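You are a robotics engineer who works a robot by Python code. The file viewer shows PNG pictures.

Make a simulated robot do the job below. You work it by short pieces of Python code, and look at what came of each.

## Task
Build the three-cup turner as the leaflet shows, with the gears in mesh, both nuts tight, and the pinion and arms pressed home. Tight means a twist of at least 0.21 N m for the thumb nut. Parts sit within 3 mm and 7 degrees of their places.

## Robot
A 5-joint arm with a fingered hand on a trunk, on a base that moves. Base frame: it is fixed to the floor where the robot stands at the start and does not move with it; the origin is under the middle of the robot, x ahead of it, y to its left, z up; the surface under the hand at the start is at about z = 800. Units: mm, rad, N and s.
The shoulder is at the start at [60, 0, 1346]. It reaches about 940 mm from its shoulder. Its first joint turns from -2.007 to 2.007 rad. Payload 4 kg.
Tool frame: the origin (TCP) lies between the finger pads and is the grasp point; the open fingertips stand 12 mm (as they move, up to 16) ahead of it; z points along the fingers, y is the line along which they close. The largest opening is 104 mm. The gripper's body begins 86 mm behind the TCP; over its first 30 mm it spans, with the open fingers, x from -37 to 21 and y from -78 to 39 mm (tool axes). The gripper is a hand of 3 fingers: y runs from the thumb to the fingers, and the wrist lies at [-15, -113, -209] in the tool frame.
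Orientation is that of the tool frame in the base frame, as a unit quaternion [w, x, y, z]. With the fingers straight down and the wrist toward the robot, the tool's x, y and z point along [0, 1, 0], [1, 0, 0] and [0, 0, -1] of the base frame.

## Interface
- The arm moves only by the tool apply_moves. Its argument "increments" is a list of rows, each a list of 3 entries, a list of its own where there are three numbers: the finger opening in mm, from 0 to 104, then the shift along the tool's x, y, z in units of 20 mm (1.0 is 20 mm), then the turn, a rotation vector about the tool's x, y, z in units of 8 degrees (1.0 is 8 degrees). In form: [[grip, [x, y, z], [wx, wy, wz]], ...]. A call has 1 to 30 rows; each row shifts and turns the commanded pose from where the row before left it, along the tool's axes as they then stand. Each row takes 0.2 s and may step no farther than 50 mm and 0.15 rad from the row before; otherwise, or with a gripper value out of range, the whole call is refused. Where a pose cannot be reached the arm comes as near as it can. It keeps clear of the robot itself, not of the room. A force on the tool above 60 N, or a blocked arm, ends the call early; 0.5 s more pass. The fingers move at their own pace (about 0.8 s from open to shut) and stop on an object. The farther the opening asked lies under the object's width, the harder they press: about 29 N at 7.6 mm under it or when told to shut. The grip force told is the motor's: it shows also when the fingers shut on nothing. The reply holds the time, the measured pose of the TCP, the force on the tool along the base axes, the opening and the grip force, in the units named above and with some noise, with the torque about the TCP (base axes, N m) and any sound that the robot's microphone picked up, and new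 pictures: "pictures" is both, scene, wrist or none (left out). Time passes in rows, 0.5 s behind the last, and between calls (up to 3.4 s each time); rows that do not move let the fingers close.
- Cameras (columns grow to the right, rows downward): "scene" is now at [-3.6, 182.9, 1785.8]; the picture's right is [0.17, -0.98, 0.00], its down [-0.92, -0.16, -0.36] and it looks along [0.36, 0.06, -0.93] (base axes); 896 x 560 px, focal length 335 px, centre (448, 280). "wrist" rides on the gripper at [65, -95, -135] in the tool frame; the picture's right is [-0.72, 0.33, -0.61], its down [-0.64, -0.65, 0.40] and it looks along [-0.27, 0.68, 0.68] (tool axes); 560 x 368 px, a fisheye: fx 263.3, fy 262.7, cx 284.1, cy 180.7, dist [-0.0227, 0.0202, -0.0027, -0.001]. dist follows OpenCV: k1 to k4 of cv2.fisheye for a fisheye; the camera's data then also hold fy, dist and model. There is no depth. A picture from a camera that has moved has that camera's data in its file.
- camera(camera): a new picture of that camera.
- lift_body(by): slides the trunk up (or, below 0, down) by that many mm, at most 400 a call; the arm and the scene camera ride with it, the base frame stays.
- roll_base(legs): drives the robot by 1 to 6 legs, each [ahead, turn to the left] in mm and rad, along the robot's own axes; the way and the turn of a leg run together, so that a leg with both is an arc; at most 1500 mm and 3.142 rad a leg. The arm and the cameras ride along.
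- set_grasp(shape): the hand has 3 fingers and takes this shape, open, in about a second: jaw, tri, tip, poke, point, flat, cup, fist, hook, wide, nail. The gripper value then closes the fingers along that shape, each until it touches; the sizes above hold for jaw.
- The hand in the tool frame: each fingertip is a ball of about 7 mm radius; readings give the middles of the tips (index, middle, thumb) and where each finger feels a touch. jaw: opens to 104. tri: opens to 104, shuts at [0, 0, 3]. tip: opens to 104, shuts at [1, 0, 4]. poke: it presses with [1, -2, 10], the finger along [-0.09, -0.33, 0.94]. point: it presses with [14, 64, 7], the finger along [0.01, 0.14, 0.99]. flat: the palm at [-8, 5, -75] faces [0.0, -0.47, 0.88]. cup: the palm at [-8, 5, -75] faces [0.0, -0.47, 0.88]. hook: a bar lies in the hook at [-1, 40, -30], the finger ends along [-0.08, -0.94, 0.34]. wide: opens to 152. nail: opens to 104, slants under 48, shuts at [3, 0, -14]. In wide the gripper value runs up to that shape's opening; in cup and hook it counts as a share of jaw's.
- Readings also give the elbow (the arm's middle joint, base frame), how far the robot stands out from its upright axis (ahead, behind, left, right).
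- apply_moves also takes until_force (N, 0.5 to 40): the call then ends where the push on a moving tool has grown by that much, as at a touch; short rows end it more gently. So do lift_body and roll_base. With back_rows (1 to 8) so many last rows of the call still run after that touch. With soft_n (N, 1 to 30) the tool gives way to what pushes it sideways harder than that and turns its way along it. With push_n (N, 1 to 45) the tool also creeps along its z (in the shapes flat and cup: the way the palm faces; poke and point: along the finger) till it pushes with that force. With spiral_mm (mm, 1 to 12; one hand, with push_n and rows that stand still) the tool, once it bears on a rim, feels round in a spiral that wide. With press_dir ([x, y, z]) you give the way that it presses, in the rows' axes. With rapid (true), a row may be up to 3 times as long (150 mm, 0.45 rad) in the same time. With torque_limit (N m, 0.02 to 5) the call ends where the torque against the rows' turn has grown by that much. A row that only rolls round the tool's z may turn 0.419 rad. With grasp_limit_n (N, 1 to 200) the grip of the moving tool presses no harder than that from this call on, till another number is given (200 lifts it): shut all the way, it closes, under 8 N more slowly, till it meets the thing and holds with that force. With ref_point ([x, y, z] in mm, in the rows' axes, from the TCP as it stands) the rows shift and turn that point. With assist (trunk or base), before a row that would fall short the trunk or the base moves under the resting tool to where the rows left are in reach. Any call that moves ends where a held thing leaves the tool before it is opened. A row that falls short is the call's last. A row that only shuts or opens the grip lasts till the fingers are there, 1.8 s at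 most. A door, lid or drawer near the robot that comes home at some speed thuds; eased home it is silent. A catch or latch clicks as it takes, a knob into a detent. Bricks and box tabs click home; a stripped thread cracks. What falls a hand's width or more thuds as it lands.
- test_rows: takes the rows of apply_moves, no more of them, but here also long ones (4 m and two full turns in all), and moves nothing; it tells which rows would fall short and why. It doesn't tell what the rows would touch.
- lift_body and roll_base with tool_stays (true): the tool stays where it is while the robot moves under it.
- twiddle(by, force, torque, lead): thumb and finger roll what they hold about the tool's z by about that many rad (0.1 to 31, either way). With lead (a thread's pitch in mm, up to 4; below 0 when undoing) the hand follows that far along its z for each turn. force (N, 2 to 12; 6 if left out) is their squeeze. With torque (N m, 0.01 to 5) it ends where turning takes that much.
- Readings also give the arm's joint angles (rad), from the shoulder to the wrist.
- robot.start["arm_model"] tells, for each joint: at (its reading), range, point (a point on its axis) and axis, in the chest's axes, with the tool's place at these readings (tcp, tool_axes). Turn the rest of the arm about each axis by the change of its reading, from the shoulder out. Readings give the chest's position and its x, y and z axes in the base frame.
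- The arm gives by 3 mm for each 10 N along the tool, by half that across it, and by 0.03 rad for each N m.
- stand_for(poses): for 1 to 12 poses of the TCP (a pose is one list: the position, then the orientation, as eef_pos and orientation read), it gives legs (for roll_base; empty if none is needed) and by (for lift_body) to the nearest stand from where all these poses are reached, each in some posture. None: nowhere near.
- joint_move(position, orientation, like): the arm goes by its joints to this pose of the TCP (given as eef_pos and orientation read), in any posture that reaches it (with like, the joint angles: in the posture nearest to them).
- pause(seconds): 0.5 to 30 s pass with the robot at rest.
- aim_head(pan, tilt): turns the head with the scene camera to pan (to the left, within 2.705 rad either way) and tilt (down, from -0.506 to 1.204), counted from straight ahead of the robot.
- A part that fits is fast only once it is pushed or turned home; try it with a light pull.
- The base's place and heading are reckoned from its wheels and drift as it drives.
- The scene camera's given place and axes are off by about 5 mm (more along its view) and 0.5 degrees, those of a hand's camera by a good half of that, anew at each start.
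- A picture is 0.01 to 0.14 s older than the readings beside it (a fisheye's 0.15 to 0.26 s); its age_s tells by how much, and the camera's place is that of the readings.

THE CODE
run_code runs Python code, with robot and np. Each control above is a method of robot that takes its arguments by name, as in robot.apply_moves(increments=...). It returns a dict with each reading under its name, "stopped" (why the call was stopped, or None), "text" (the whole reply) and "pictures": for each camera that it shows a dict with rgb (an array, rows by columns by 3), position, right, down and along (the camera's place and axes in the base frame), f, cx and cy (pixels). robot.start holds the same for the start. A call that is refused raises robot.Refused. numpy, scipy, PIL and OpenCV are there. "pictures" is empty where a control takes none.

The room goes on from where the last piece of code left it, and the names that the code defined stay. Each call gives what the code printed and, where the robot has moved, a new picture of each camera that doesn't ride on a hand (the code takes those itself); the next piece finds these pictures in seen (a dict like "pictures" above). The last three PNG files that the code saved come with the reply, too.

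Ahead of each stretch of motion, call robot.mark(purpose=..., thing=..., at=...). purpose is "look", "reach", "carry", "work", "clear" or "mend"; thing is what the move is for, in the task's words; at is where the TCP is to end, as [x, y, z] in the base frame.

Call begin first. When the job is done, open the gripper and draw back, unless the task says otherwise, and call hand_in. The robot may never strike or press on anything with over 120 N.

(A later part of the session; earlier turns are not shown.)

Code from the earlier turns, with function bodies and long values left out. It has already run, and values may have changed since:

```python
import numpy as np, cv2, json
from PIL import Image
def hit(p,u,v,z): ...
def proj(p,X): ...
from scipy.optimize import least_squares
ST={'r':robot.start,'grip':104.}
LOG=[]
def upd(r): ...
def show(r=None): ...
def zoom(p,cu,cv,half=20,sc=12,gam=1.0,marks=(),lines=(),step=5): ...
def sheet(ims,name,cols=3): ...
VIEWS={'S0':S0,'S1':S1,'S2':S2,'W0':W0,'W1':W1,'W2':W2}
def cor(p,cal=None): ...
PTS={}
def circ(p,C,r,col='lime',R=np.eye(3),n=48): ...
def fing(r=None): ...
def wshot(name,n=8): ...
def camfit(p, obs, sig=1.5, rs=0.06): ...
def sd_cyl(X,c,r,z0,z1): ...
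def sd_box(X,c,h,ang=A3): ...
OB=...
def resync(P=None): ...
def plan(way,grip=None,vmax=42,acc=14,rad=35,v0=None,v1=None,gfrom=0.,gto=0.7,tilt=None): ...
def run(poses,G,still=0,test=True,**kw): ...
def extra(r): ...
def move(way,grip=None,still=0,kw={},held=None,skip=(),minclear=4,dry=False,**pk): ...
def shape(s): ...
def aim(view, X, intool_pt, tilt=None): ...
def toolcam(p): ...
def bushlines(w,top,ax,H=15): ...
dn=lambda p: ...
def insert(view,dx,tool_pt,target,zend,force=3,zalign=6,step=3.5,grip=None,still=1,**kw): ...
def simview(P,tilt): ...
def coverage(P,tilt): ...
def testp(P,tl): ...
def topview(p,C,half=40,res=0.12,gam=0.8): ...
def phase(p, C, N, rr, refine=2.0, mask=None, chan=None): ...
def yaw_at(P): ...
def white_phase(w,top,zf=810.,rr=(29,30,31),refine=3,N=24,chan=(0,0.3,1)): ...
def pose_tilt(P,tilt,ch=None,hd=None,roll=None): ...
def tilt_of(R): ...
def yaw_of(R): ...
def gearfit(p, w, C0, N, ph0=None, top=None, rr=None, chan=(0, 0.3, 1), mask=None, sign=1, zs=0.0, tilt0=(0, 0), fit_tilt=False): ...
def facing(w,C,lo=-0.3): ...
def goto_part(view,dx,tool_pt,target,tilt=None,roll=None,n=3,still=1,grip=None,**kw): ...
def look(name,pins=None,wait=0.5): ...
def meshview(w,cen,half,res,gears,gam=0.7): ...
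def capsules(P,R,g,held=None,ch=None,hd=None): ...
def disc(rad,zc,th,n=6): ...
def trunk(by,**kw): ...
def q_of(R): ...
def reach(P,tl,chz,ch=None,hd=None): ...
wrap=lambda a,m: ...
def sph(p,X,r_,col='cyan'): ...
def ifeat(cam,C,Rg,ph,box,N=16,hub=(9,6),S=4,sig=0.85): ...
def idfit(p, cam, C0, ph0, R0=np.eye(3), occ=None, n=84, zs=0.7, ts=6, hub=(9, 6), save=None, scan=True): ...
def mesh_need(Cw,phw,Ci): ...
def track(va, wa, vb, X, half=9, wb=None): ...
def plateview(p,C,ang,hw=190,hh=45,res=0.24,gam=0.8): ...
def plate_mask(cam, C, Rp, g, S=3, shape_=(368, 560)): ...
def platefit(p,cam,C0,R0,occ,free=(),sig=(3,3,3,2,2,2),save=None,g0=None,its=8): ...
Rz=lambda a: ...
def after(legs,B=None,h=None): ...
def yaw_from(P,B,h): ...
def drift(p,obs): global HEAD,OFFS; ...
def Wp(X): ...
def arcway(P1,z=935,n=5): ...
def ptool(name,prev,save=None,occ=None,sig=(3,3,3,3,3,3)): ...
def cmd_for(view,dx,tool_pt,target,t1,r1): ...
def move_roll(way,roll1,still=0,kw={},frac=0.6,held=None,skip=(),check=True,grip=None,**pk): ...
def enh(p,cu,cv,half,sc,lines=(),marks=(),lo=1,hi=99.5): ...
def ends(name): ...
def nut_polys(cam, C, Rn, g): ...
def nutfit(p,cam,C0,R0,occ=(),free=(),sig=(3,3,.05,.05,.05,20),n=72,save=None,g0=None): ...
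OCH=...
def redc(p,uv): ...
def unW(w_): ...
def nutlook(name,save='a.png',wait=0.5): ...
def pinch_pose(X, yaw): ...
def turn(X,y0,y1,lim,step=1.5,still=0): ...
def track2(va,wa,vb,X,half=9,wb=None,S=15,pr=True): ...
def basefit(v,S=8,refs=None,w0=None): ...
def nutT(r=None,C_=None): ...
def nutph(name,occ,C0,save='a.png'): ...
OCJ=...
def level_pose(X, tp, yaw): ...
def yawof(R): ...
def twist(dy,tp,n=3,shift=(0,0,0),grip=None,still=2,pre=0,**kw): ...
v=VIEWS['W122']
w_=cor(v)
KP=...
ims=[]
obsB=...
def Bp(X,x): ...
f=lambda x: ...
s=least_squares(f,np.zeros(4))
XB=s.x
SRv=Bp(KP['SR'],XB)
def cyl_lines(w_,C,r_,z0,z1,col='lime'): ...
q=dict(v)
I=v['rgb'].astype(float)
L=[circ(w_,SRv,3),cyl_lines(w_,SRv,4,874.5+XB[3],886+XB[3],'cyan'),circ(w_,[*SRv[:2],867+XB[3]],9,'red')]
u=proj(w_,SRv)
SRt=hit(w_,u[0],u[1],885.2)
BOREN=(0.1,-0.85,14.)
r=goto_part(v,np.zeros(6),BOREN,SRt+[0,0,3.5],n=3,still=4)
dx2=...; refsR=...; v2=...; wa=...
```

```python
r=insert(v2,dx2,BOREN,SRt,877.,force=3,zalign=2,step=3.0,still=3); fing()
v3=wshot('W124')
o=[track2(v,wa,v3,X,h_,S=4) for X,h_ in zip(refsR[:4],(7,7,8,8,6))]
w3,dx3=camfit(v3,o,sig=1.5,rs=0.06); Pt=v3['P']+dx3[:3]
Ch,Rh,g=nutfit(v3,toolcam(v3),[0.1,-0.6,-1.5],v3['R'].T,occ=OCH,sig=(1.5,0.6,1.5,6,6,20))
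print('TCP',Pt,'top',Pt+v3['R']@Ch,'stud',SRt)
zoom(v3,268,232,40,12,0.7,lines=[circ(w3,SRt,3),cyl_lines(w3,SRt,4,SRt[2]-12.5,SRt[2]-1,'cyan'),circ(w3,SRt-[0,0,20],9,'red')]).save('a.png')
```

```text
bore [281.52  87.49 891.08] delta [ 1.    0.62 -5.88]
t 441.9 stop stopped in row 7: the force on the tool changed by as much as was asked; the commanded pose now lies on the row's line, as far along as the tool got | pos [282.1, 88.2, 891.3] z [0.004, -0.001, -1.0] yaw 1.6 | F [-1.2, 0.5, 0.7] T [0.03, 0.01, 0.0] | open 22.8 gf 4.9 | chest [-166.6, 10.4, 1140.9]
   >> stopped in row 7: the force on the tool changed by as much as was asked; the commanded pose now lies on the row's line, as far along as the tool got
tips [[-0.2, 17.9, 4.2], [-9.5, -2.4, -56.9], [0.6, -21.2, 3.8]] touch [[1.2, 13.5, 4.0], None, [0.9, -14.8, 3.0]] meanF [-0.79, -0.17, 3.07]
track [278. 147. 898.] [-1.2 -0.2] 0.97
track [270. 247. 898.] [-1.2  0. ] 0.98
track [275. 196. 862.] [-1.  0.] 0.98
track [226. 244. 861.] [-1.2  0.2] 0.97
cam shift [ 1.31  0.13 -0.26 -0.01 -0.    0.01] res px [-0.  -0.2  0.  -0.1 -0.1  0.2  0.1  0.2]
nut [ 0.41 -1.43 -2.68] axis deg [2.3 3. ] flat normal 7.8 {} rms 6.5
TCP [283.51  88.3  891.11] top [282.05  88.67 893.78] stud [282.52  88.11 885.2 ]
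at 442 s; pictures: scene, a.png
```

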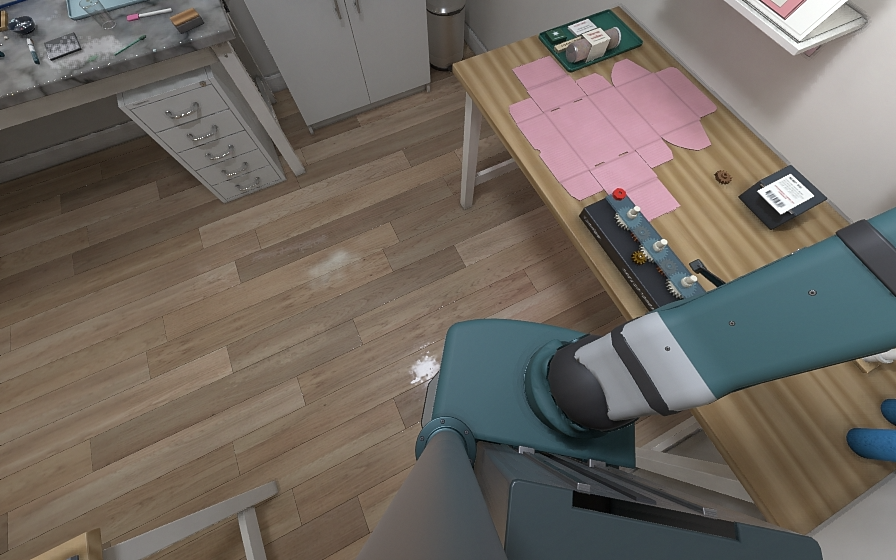

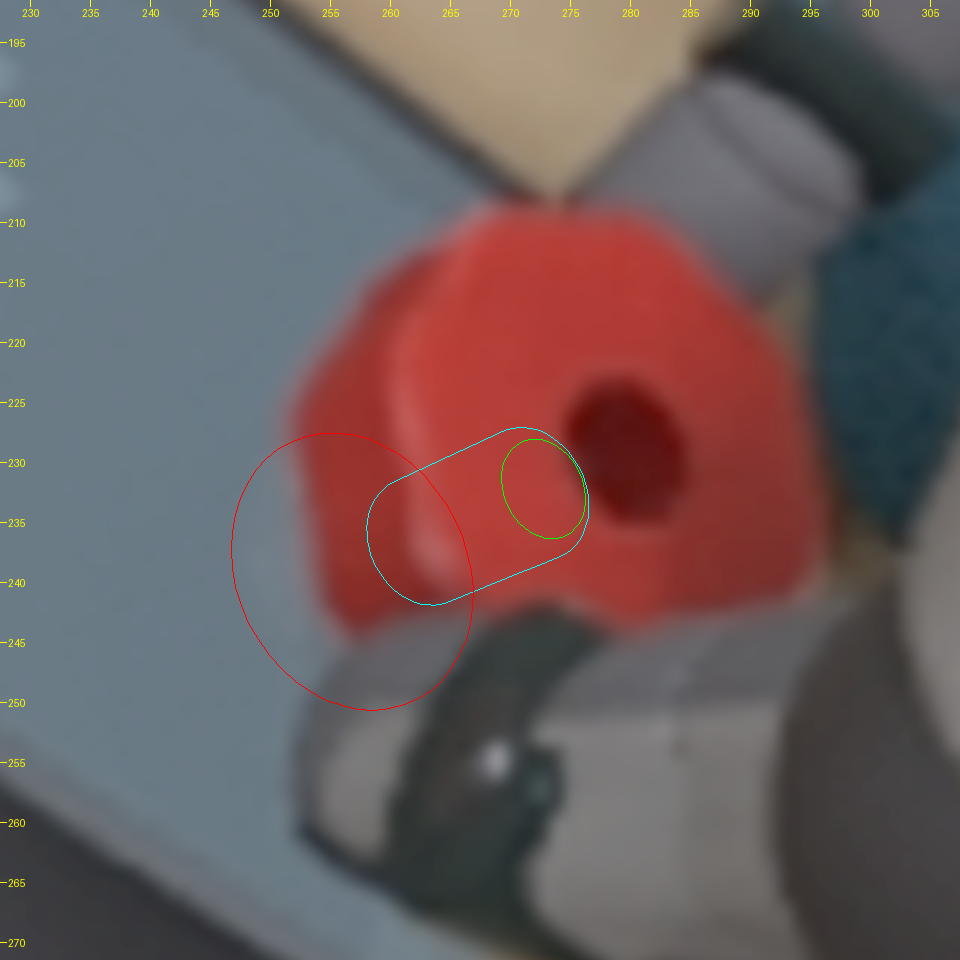

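```python
robot.mark(purpose='work',thing='second thumb nut',at=[282.,88.,886.])
r=upd(robot.twiddle(by=19,force=6,lead=1.75)); show(); extra(r); fing()
def nutR(name,occ,save='a.png',wait=0.5):
    v3=look(name,wait=wait); wb=cor(v3)
    o=[track2(VIEWS['W122'],wa,v3,X,h_,S=8) for X,h_ in zip(refsR[:4],(7,7,8,8))]
    w3,dx3=camfit(v3,o,sig=2,rs=0.15); Pt=v3['P']+dx3[:3]
    C_,Rn_,g=nutfit(v3,w3,SRt+[0,0,3],np.eye(3),occ=occ,sig=(0.7,0.7,4,.05,.05,20),save=save)
    ct=v3['R'].T@(C_-[0,0,5.3]-Pt); print('TCP',Pt,'top over stud',C_-SRt,'mid in tool',ct,'yaw',yawof(v3['R'])); return v3,w3,C_,ct
v3,w3,C_,ct=nutR('W125',OCH)
```

```text
t 497.3 stop it turns too hard, or the strokes slip, at about 0.12 N m | pos [283.9, 88.4, 886.0] z [0.004, -0.001, -1.0] yaw 1.6 | F [-0.2, 0.3, 0.3] T [-0.02, -0.02, 0.01] | open 29.7 gf 0.1 | chest [-166.5, 10.3, 1140.9]
   >> fingers rolled: 18.919
   >> strokes: 28
   >> stopped: it turns too hard, or the strokes slip, at about 0.12 N m
tips [[7.5, 21.5, 4.3], [-8.5, -3.2, -48.7], [-8.0, -22.7, 2.8]] touch None meanF None
t 497.9 stop None | pos [283.9, 88.3, 886.0] z [0.004, -0.001, -1.0] yaw 1.6 | F [-0.5, 0.1, 0.6] T [0.0, -0.01, -0.02] | open 32.4 gf 0.0 | chest [-166.5, 10.3, 1140.9]
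track [278. 147. 898.] [0.4 0.2] 0.95
track [270. 247. 898.] [0.4 0.4] 0.97
track [275. 196. 862.] [0.4 0.4] 0.97
track [226. 244. 861.] [0.2 0.8] 0.95
cam shift [-0.15 -0.21 -0.47 -0.04 -0.04  0.04] res px [-0.   0.  -0.1 -0.2 -0.1  0.1  0.2  0.2]
nut [281.67  88.79 889.2 ] axis deg [-0.  0.] flat normal 1.0 {} rms 6.3
TCP [283.6   88.05 885.45] top over stud [-0.84  0.69  4.  ] mid in tool [ 0.8  -1.91  1.55] yaw 1.737607381910753
at 498 s; pictures: scene, a.png
```

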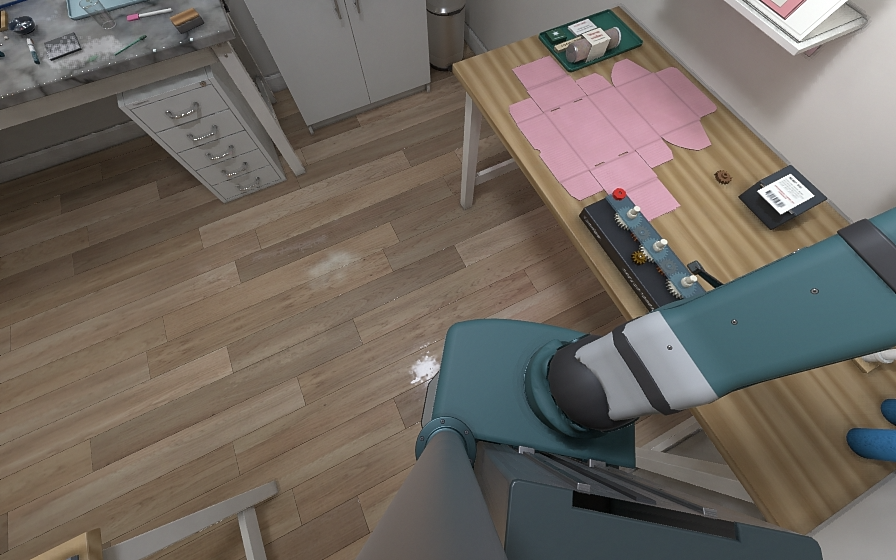

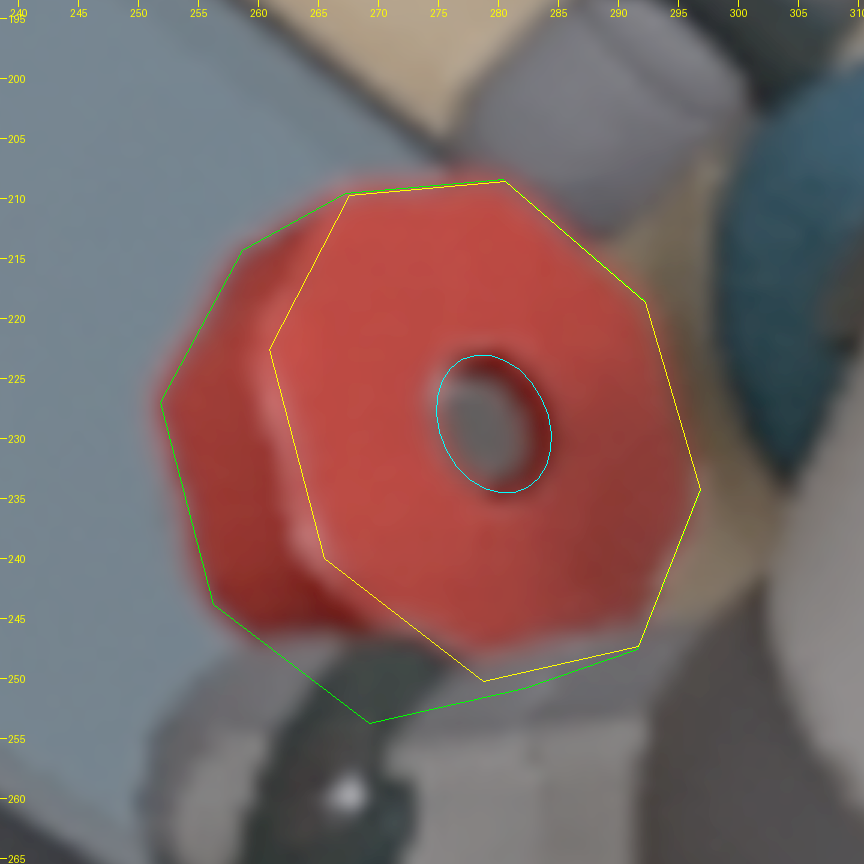

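```python
resync(); ST['tilt']=0.; ST['roll']=0.
shape('jaw')
NUT2=np.array([*SRt[:2],887.5-5.3]); Pt=v3['P']+(w3['position']-cor(v3)['position']); Pc,Rc=ST['cmd']; Xc=NUT2-Pt+Pc; print(Xc)
tp=np.array([-5.7,-0.8,3.3]); X0=Pc+Rc@tp; y0=yawof(Rc)
ps=[level_pose(X0+(Xc-X0)*k,tp,y0+(12-y0)*k) for k in (0.2,0.55,0.85,1,1)]
r=run([p[:2] for p in ps],[86,66,50,38,38],still=3); ST['roll']=ps[-1][2][1]; fing()
OCO=[[(240,290),(246,258),(256,249),(275,250),(296,247),(303,240),(306,215),(330,190),(330,290)],[(270,203),(270,185),(320,185),(320,207),(300,222),(288,206),(275,204)]]
def nutR(name,occ,save='a.png',wait=0,zt=887.5):
    v3=look(name,wait=wait); wb=cor(v3)
    o=[track2(VIEWS['W122'],wa,v3,X,h_,S=8) for X,h_ in zip(refsR[:4],(7,7,8,8))]
    w3,dx3=camfit(v3,o,sig=2,rs=0.15); Pt=v3['P']+dx3[:3]
    C_,Rn_,g=nutfit(v3,w3,[*SRt[:2],zt],np.eye(3),occ=occ,sig=(2,2,0.2,.05,.05,20),save=save)
    ct=v3['R'].T@(C_-[0,0,5.3]-Pt); print('TCP',Pt,'top over stud',C_-SRt,'mid in tool',ct,'yaw',yawof(v3['R'])); return v3,w3,C_,ct
v3,w3,C_,ct=nutR('W126',OCO)
```

```text
[282.82  88.36 882.75]
t 500.9 stop None | pos [279.6, 94.7, 883.6] z [0.019, -0.106, -0.994] yaw 11.7 | F [0.2, 0.7, 1.0] T [0.04, 0.01, 0.0] | open 37.4 gf 0.1 | chest [-166.5, 10.3, 1140.9]
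tips [[5.8, 24.6, 4.1], [-11.3, 26.1, 3.7], [0.0, -26.2, 2.8]] touch None meanF [-0.03, -0.11, -0.03]
track [278. 147. 898.] [-2.2  0.2] 0.93
track [270. 247. 898.] [-2.4 -0.4] 0.92
track [275. 196. 862.] [-2.2  0. ] 0.94
track [226. 244. 861.] [-1.6  0.4] 0.93
cam shift [ 1.54 -0.38  0.43 -0.02 -0.09  0.09] res px [-0.2 -0.   0.3 -0.3  0.  -0.2 -0.1  0.5]
nut [282.41  88.37 887.48] axis deg [-0.  0.] flat normal 2.0 {} rms 8.1
TCP [281.23  94.41 884.19] top over stud [-0.1   0.26  2.28] mid in tool [-5.91 -0.08  2.67] yaw 11.786411174623483
at 501 s; pictures: scene, a.png
```

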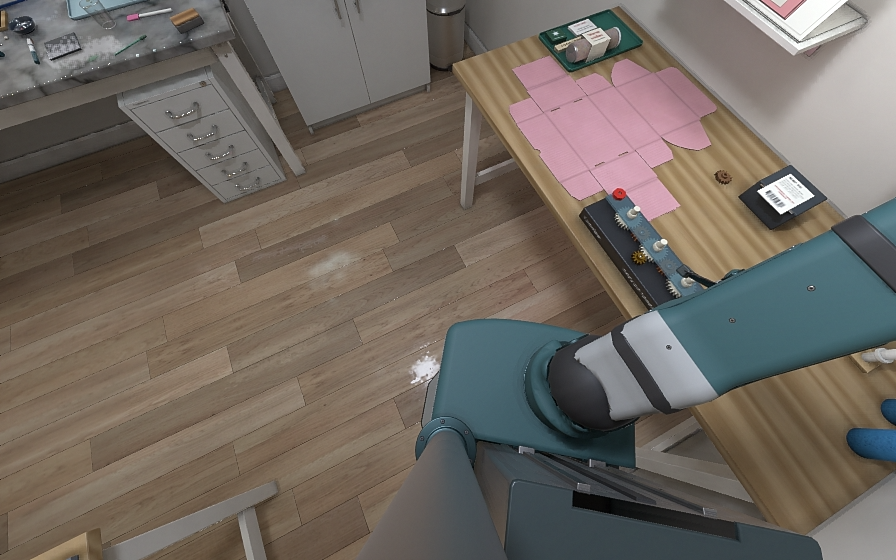

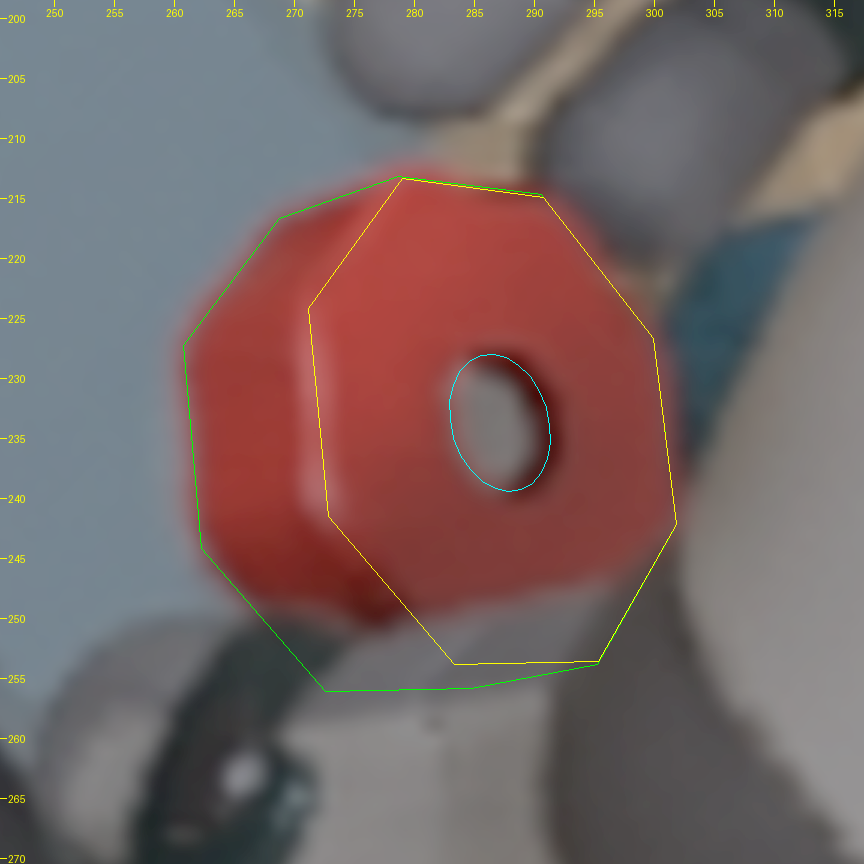

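```python
Pc,Rc=ST['cmd']; P1_=Pc+[0,0,1.8]+Rc@np.array([0,0.5,0]); R1_=level_pose(P1_,(0,0,0),yawof(Rc))[1]
r=run([(P1_,R1_)]*4,[32,27,21,12],still=3,grasp_limit_n=200); fing(); print('twist',nutT(C_=ct))
if not r['stopped']:
    r=twist(12,(-4.5,-6,3.3),n=6,shift=(0,-0.5,0),grip=12,torque_limit=0.3)
    v3,w3,C_,ct2=nutR('W127',OCJ)
```

```text
t 502.9 stop None | pos [280.0, 94.6, 886.3] z [0.016, -0.113, -0.993] yaw 12.2 | F [-4.0, 3.0, -0.1] T [0.01, -0.03, 0.07] | open 20.1 gf 29.1 | chest [-166.8, 10.6, 1140.9]
tips [[5.2, 13.8, 2.8], [-11.0, 18.3, 3.1], [0.5, -17.0, 2.1]] touch [[3.4, 10.8, 3.4], [-10.4, 13.8, 3.3], [0.3, -12.7, 2.6]] meanF [-2.56, 0.67, -0.06]
twist 0.09058009674268047
t 504.6 stop None | pos [282.0, 95.8, 887.1] z [-0.003, 0.023, -1.0] yaw 0.7 | F [-4.3, 8.4, 0.1] T [-0.05, -0.04, 0.13] | open 19.4 gf 29.1 | chest [-167.1, 10.7, 1140.8]
tips [[5.2, 13.8, 2.8], [-9.9, 19.4, 3.3], [-0.3, -16.8, 2.4]] touch [[2.5, 10.9, 3.2], [-10.0, 14.2, 2.8], [-0.5, -12.5, 2.5]] meanF [-4.16, 7.58, 0.05]
F tool [ 8.4 -4.2  0.1] twist 0.155
track [278. 147. 898.] [0.8 0. ] 0.96
track [270. 247. 898.] [0.6 0.8] 0.97
track [275. 196. 862.] [0.8 0.4] 0.97
track [226. 244. 861.] [0.4 1. ] 0.97
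cam shift [ 0.07 -0.15 -1.03 -0.03  0.02  0.03] res px [-0.1 -0.1  0.1 -0.3 -0.2  0.1  0.1  0.3]
nut [282.47  88.51 887.41] axis deg [-0.  0.] flat normal 37.0 {} rms 7.9
TCP [281.85  95.59 885.98] top over stud [-0.05  0.4   2.21] mid in tool [-7.17  0.54  3.72] yaw 0.6603293640543535
at 505 s; pictures: scene, a.png
```

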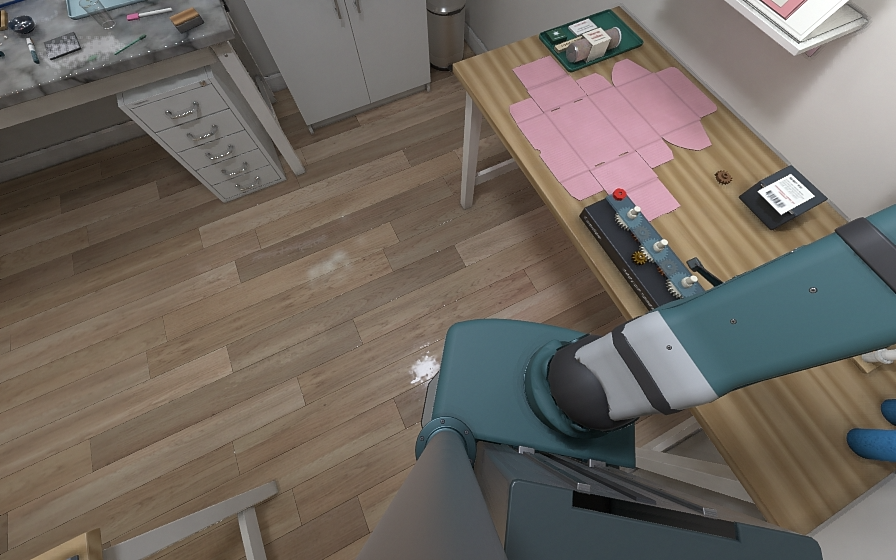

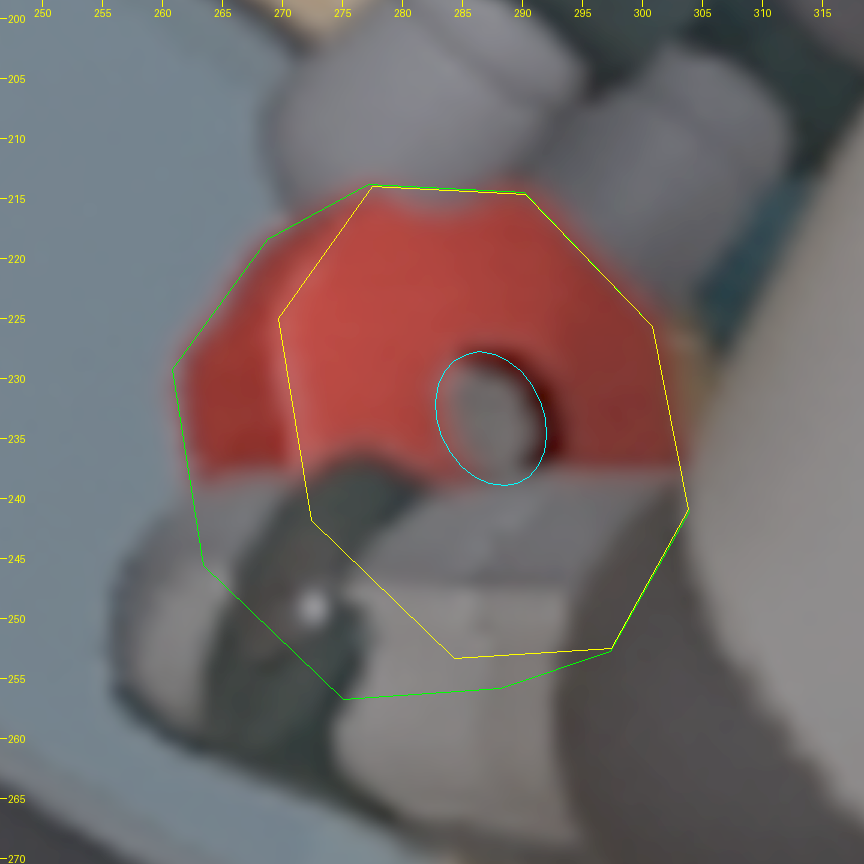

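```python
ct=np.array([-6.8,0.,3.6])
r=twist(13,(-6.5,0,3.4),n=6,shift=(1.0,-1.0,0),grip=12,torque_limit=0.17)
v3,w3,C_,ct2=nutR('W128',OCJ)
```

```text
t 506.3 stop None | pos [282.9, 94.6, 886.2] z [0.035, 0.176, -0.984] yaw -12.4 | F [-2.0, 7.3, -3.5] T [-0.13, -0.02, 0.22] | open 19.6 gf 28.7 | chest [-166.8, 10.6, 1140.8]
tips [[7.3, 12.5, 3.7], [-9.9, 19.4, 3.3], [-1.3, -16.5, 1.9]] touch [[4.2, 10.4, 1.8], [-9.7, 14.8, 2.6], [-1.4, -11.4, 1.9]] meanF [-2.26, 7.71, -3.23]
F tool [ 6.  -3.5  4.7] twist 0.241
track [278. 147. 898.] [ 0.  -0.4] 0.98
track [270. 247. 898.] [ 0.4 -0.4] 0.99
track [275. 196. 862.] [ 0.2 -0.4] 0.97
track [226. 244. 861.] [0.  0.2] 0.97
cam shift [-0.12  0.43 -0.32 -0.08 -0.08  0.13] res px [ 0.1 -0.  -0.3 -0.1 -0.2  0.1  0.4 -0. ]
nut [282.57  88.24 887.58] axis deg [0. 0.] flat normal 32.3 {} rms 7.5
TCP [282.64  95.11 885.85] top over stud [0.05 0.13 2.38] mid in tool [-7.26  1.41  2.29] yaw -12.308930561584928
at 506 s; pictures: scene, a.png
```

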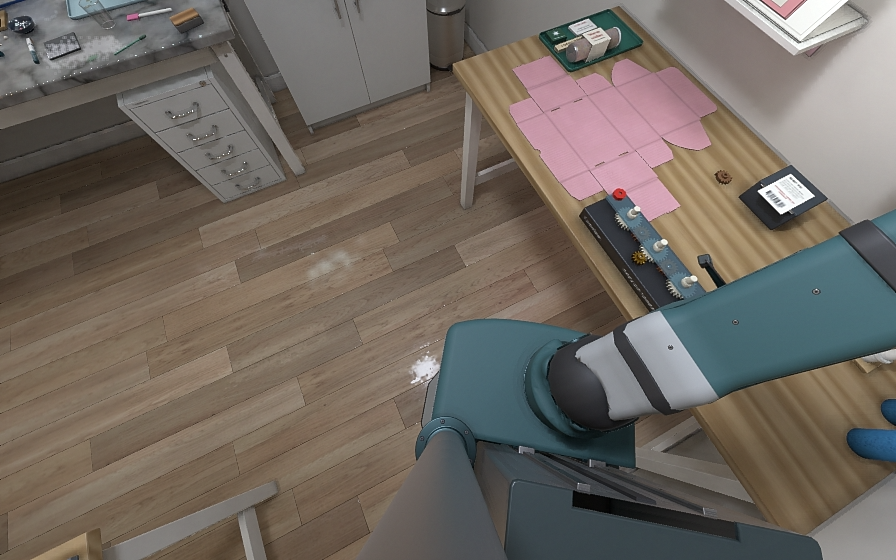

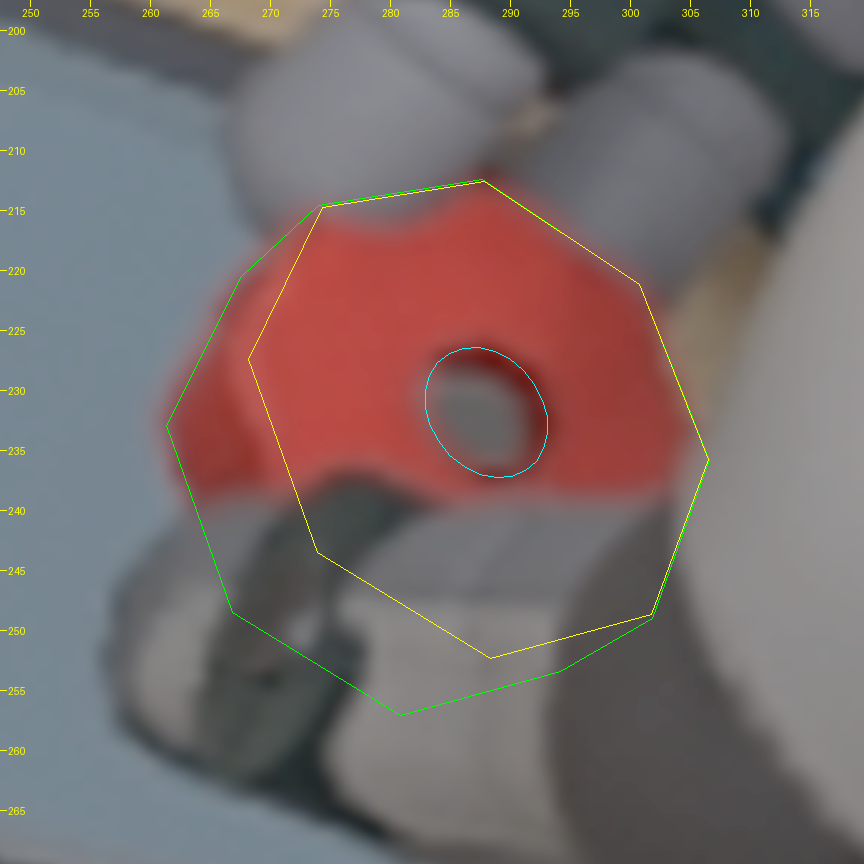

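```python
ct=np.array([-7.,1.,2.6])
r=twist(6.5,(-6.8,0.5,2.8),n=3,shift=(0,0,0.9),grip=12,torque_limit=0.12)
v3,w3,C_,ct2=nutR('W129',OCJ)
```

```text
t 507.4 stop None | pos [283.1, 94.4, 886.7] z [0.086, 0.25, -0.964] yaw -18.7 | F [-0.5, 7.4, -3.3] T [-0.13, 0.01, 0.25] | open 19.8 gf 28.6 | chest [-166.7, 10.6, 1140.8]
tips [[7.3, 12.5, 3.7], [-9.9, 19.4, 3.3], [-0.3, -17.6, 2.0]] touch [[4.5, 10.3, 2.4], [-9.8, 14.9, 3.0], [-0.9, -11.7, 2.5]] meanF [-2.0, 7.14, -2.72]
F tool [ 5.7 -2.8  5. ] twist 0.26
track [278. 147. 898.] [-0.2 -0.2] 0.99
track [270. 247. 898.] [-0.4  0. ] 0.99
track [275. 196. 862.] [-0.4  0. ] 0.97
track [226. 244. 861.] [-0.8  0.4] 0.96
cam shift [ 0.45  0.25 -0.74 -0.01 -0.08 -0.04] res px [-0.   0.1 -0.3 -0.2 -0.   0.1  0.3 -0.1]
nut [282.66  88.18 887.54] axis deg [0. 0.] flat normal 26.4 {} rms 7.1
TCP [283.48  94.69 886.06] top over stud [0.15 0.08 2.34] mid in tool [-7.21  1.3   1.99] yaw -18.600100748230503
at 507 s; pictures: scene, a.png
```

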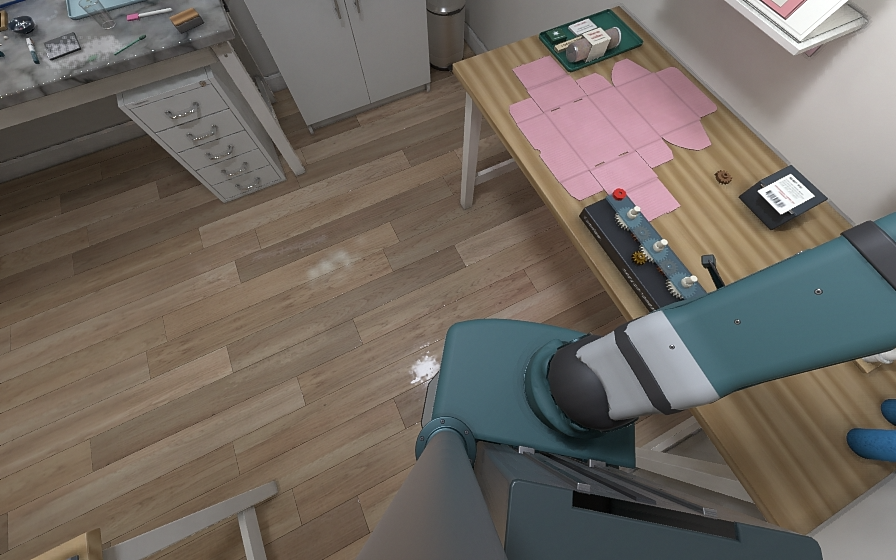

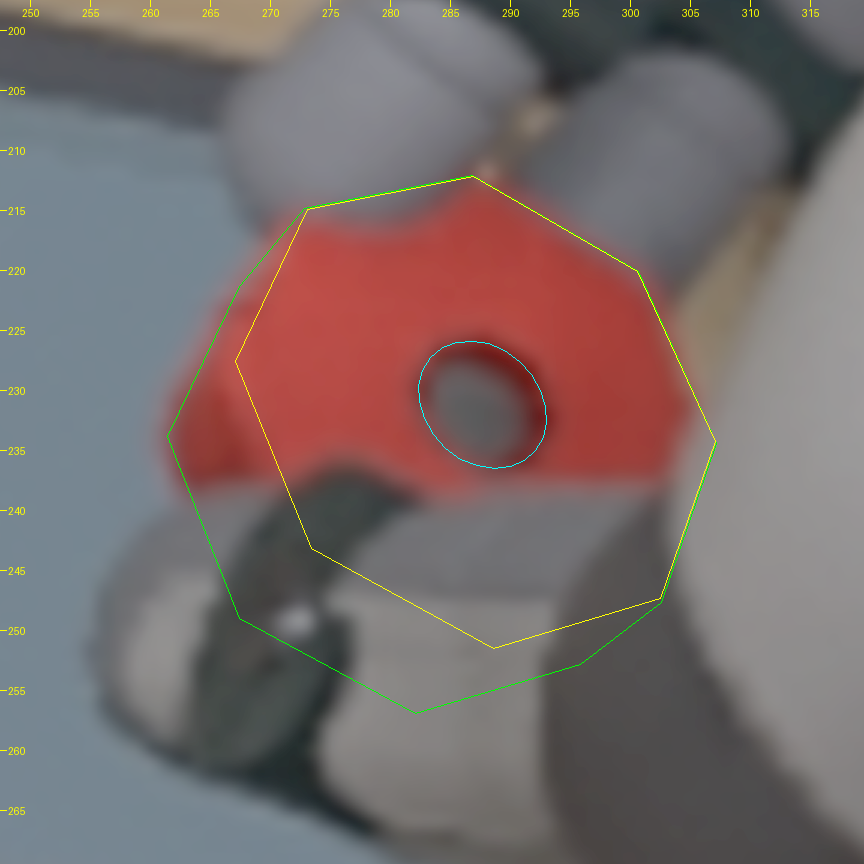

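```python
r=twist(5.5,(-7,1,2.2),n=3,shift=(0,0,0.2),grip=12,torque_limit=0.12)
v3,w3,C_,ct2=nutR('W130',OCJ)
```

```text
t 508.9 stop None | pos [288.1, 93.4, 890.3] z [0.149, 0.318, -0.936] yaw -24.7 | F [5.8, 0.2, 3.8] T [0.01, -0.05, 0.03] | open 10.0 gf 7.1 | chest [-165.5, 9.1, 1142.1]
tips [[4.7, 8.5, 3.3], [-11.5, 14.5, 3.9], [8.8, 2.9, -2.3]] touch [None, [-11.4, 10.1, 4.1], None] meanF [5.86, 1.19, 1.04]
F tool [ 3.8  5.2 -2.6] twist -0.002
track [278. 147. 898.] [-1.  -1.6] 0.98
track [270. 247. 898.] [-0.4 -1. ] 0.99
track [275. 196. 862.] [-0.8 -1.2] 0.35
track [226. 244. 861.] [-1.  -0.2] 0.95
cam shift [ 1.12  1.6  -1.02 -0.14 -0.1   0.24] res px [-0.1 -0.1 -0.4 -0.  -0.   0.1  0.5  0. ]
nut [281.28  87.34 887.54] axis deg [-0.  0.] flat normal 32.0 {} rms 14.6
TCP [289.14  94.98 889.35] top over stud [-1.24 -0.77  2.34] mid in tool [-12.07  -3.99   3.05] yaw -24.638258990650193
at 509 s; pictures: scene, a.png
```

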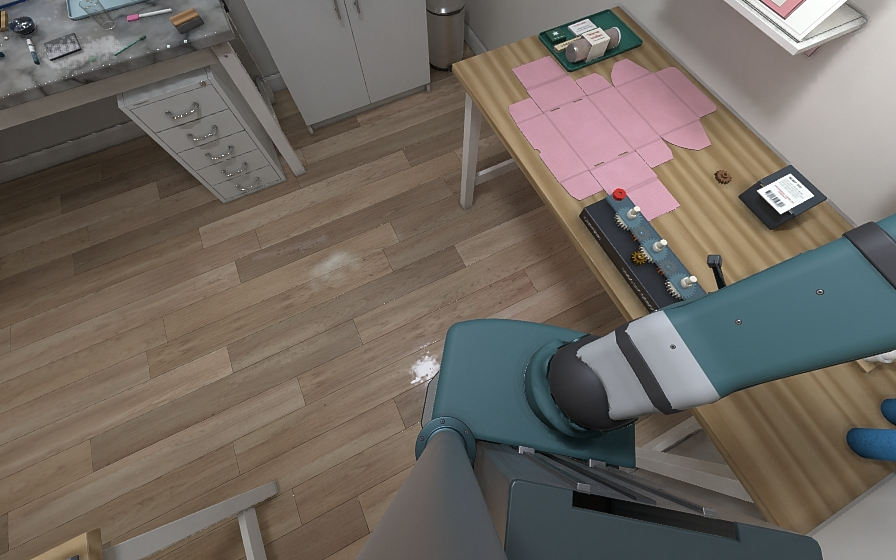

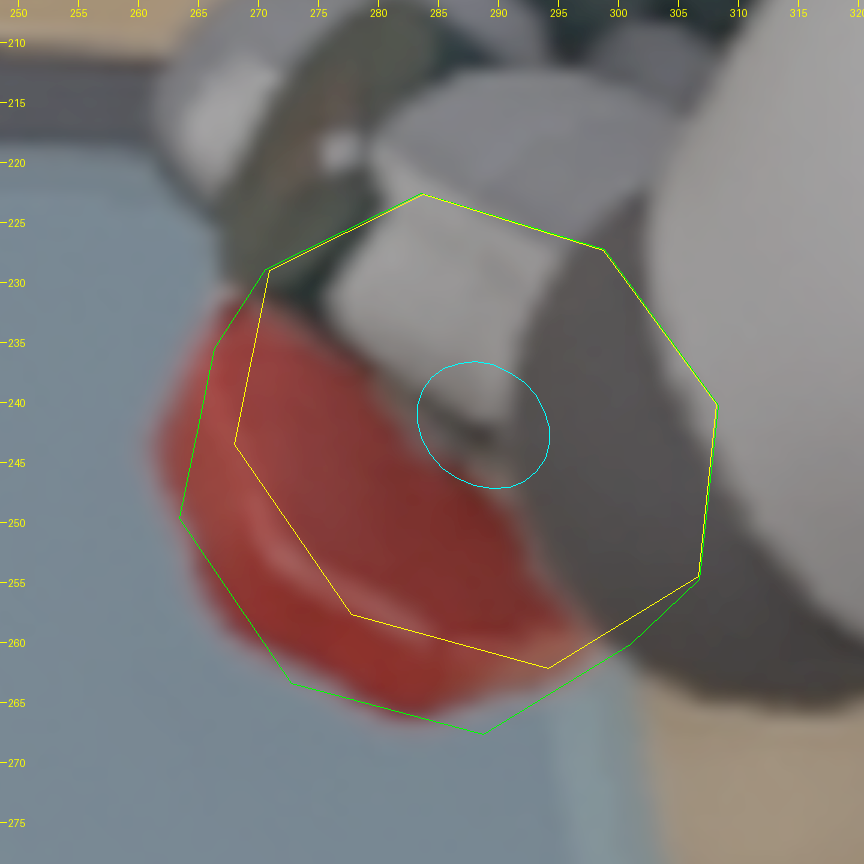

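```python
robot.mark(purpose='clear',thing='second thumb nut',at=[283.,92.,912.])
Pc,Rc=ST['cmd']; r0=ST['roll']; t0=tilt_of(Rc); top=np.array([Pc[0]-1,Pc[1]-2,910.]); poses=[]
for k,kk in zip((0.2,0.45,0.7,0.9,1.,1.),(0.0,0.1,0.35,0.65,0.9,1.)):
    P_=Pc+(top-Pc)*np.array([k*k,k*k,k]); poses.append((P_,pose_tilt(P_,t0*(1-kk),roll=r0*(1-kk))))
ST['roll']=0.
r=run(poses,[20,34,48,56,60,60],still=4); fing()
v3,w3,C_,ct2=nutR('W131',[[(240,300),(243,268),(250,259),(275,258),(296,250),(303,240),(306,215),(330,190),(330,300)]])
Image.fromarray(v3['rgb']).resize((1400,920),Image.LANCZOS).save('b.png')
```

```text
Traceback (most recent call last):
  File "code210", line 6, in <module>
    r=run(poses,[20,34,48,56,60,60],still=4); fing()
  File "code39", line 68, in run
    r=upd(robot.apply_moves(increments=rows,**kw)); ST['grip']=float(G[-1]); ST['tilt']=round(tilt_of(poses[-1][1]),1)
          ~~~~~~~~~~~~~~~~~^^^^^^^^^^^^^^^^^^^^^^
Refused: row 4 steps farther than a row can; nothing moved
at 509 s; pictures: scene
```

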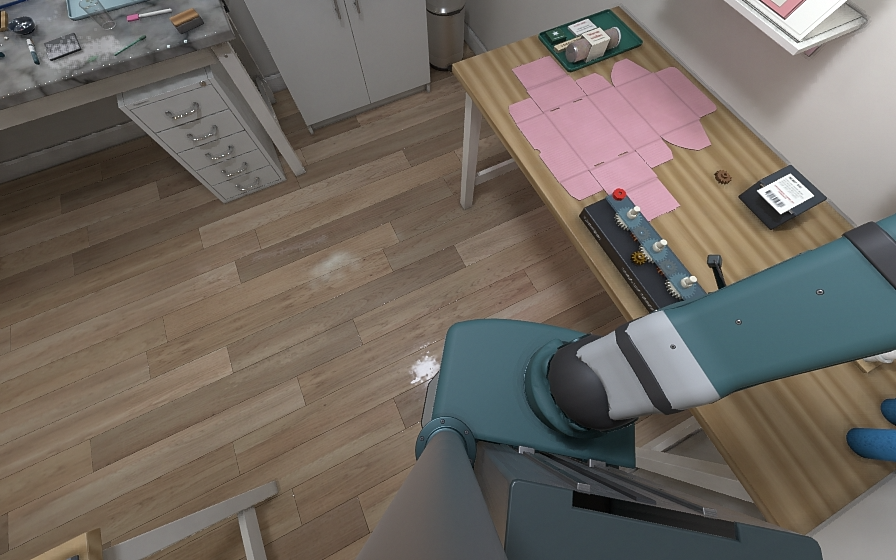

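```python
print(r0,t0); poses=[]
for k,kk in zip((0.2,0.45,0.7,0.9,1.,1.),(0.0,0.14,0.37,0.6,0.83,1.)):
    P_=Pc+(top-Pc)*np.array([k*k,k*k,k]); poses.append((P_,pose_tilt(P_,t0*(1-kk),roll=r0*(1-kk))))
r=run(poses,[20,34,48,56,60,60],still=4); fing()
v3,w3,C_,ct2=nutR('W131',[[(240,300),(243,268),(250,259),(275,258),(296,250),(303,240),(306,215),(330,190),(330,300)]])
Image.fromarray(v3['rgb']).resize((1400,920),Image.LANCZOS).save('b.png')
```

```text
31.83673557237041 4.570592927633214
t 511.0 stop None | pos [284.9, 91.1, 909.4] z [-0.003, -0.0, -1.0] yaw 1.9 | F [0.3, -0.2, -0.5] T [0.0, 0.01, -0.02] | open 58.6 gf 0.1 | chest [-165.9, 9.2, 1142.0]
tips [[6.2, 37.0, 3.8], [-10.8, 37.1, 4.2], [0.2, -36.9, 3.1]] touch None meanF [0.06, 0.19, 0.03]
track [278. 147. 898.] [-0.4 -1.2] 0.99
track [270. 247. 898.] [ 0.2 -1.2] 0.99
track [275. 196. 862.] [ 0.2 -1. ] 0.98
track [226. 244. 861.] [ 0.4 -0.8] 0.98
cam shift [ 0.1   1.1   0.35 -0.12  0.04  0.2 ] res px [ 0.  -0.3  0.  -0.1 -0.1  0.2 -0.   0.2]
nut [282.35  88.51 887.57] axis deg [-0.  0.] flat normal 19.2 {} rms 6.8
TCP [284.88  92.04 909.91] top over stud [-0.16  0.4   2.37] mid in tool [-3.42 -2.57 27.65] yaw 1.9978980539086084
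at 511 s; pictures: scene, a.png, b.png
```

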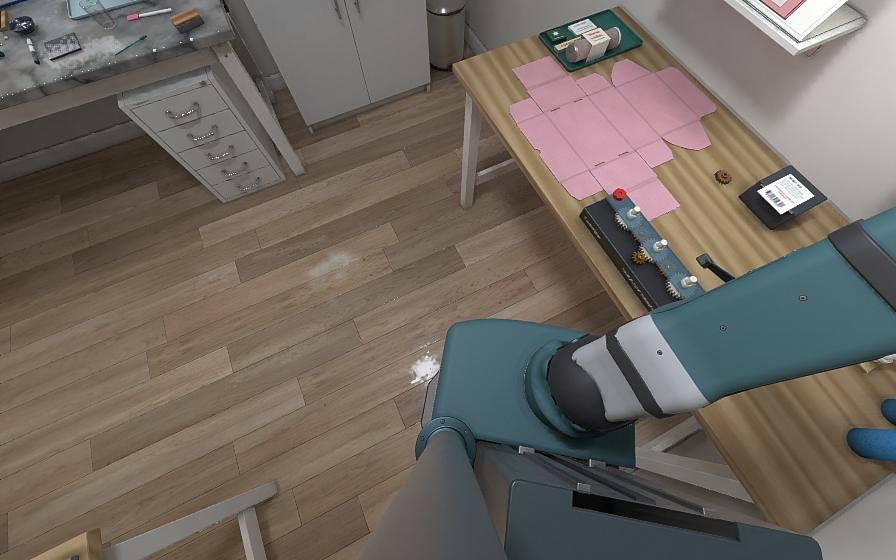

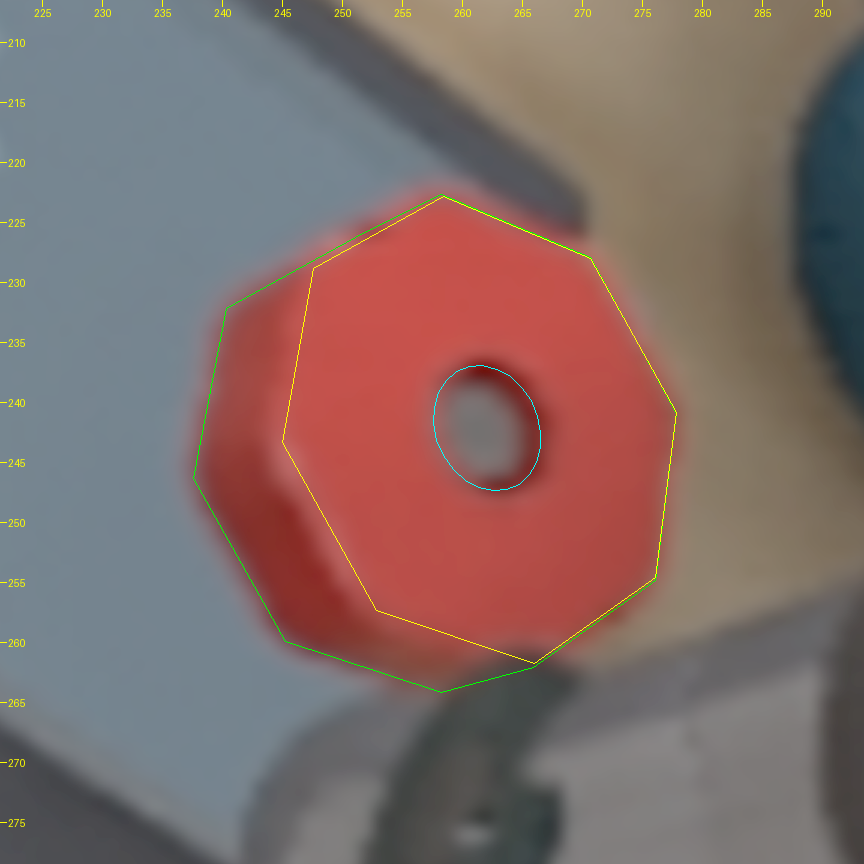

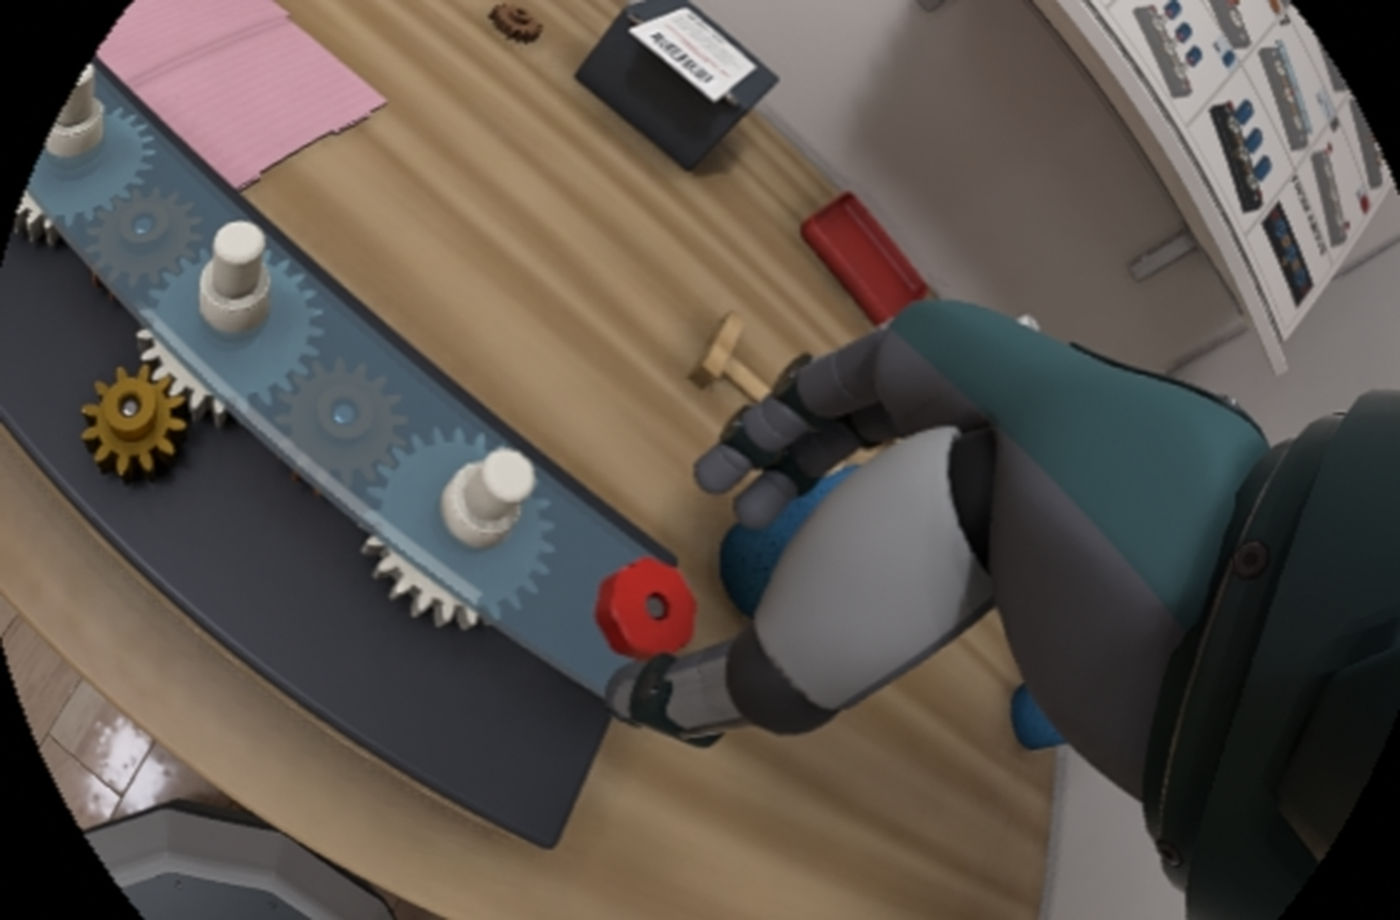

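```python
OB['nutR']=('c',(283.5,83.5),16,874,889)
for l in LOG:
    if l['clock']<62 and l['clock']>36: print(l['clock'],l['shape'],l['eef_pos'],l['contact_force'],l['opening'],l['gripper_force'],(l.get('stopped') or '')[:50],{k:v for k,v in l.items() if 'sound' in k or 'heard' in k})
v=VIEWS['W119']; a=zoom(v,340,112,45,9,1.0); v=VIEWS['W98']; u=proj(cor(v),(589,-106,870)); b=zoom(v,u[0],u[1],45,9,1.0)
sheet([a,b],'a.png',2)
v=VIEWS['W131']; zoom(v,470,45,50,14,1.0).save('b.png')
```

```text
36.7 nail [230.5, 242.4, 843.6] [2.1, -0.8, 0.8] 26.7 4.5 stopped in row 10: the force on the tool changed b {'heard': 'snap'}
37.7 nail [231.1, 243.6, 842.3] [0.9, -1.7, 3.5] 26.8 8.5  {}
39.0 nail [230.4, 242.6, 844.1] [1.4, -2.4, -5.3] 25.9 8.0  {}
39.7 nail [230.3, 241.7, 844.4] [-0.6, -0.4, 0.0] 32.2 0.0  {}
41.6 nail [289.5, 231.6, 905.7] [0.4, -0.1, -0.2] 42.1 0.1  {}
42.5 tri [289.7, 231.4, 905.6] [0.7, 0.0, 0.5] 95.9 0.0  {}
46.5 tri [737.6, -99.5, 847.0] [-0.8, 0.4, 0.3] 32.1 0.0  {}
48.2 tri [742.3, -100.0, 813.4] [0.3, 0.0, -0.1] 21.6 0.2  {}
49.5 tri [742.3, -100.1, 813.7] [-0.5, -0.8, 0.3] 6.0 5.3  {}
50.5 tri [737.4, -100.6, 834.4] [0.3, 0.9, 0.7] 5.2 5.0  {}
54.8 tri [273.7, 246.7, 893.9] [0.2, -0.7, -0.8] 6.6 4.8  {}
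55.3 tri [273.8, 246.8, 893.7] [-0.2, 1.0, 0.7] 6.6 4.9  {}
58.1 tri [273.6, 244.3, 860.3] [-1.1, -0.5, 1.1] 5.1 5.3 stopped in row 11: the force on the tool changed b {}
59.2 tri [273.7, 244.4, 860.1] [-0.6, 0.7, -0.2] 24.1 0.1  {}
at 511 s; pictures: a.png, b.png
```

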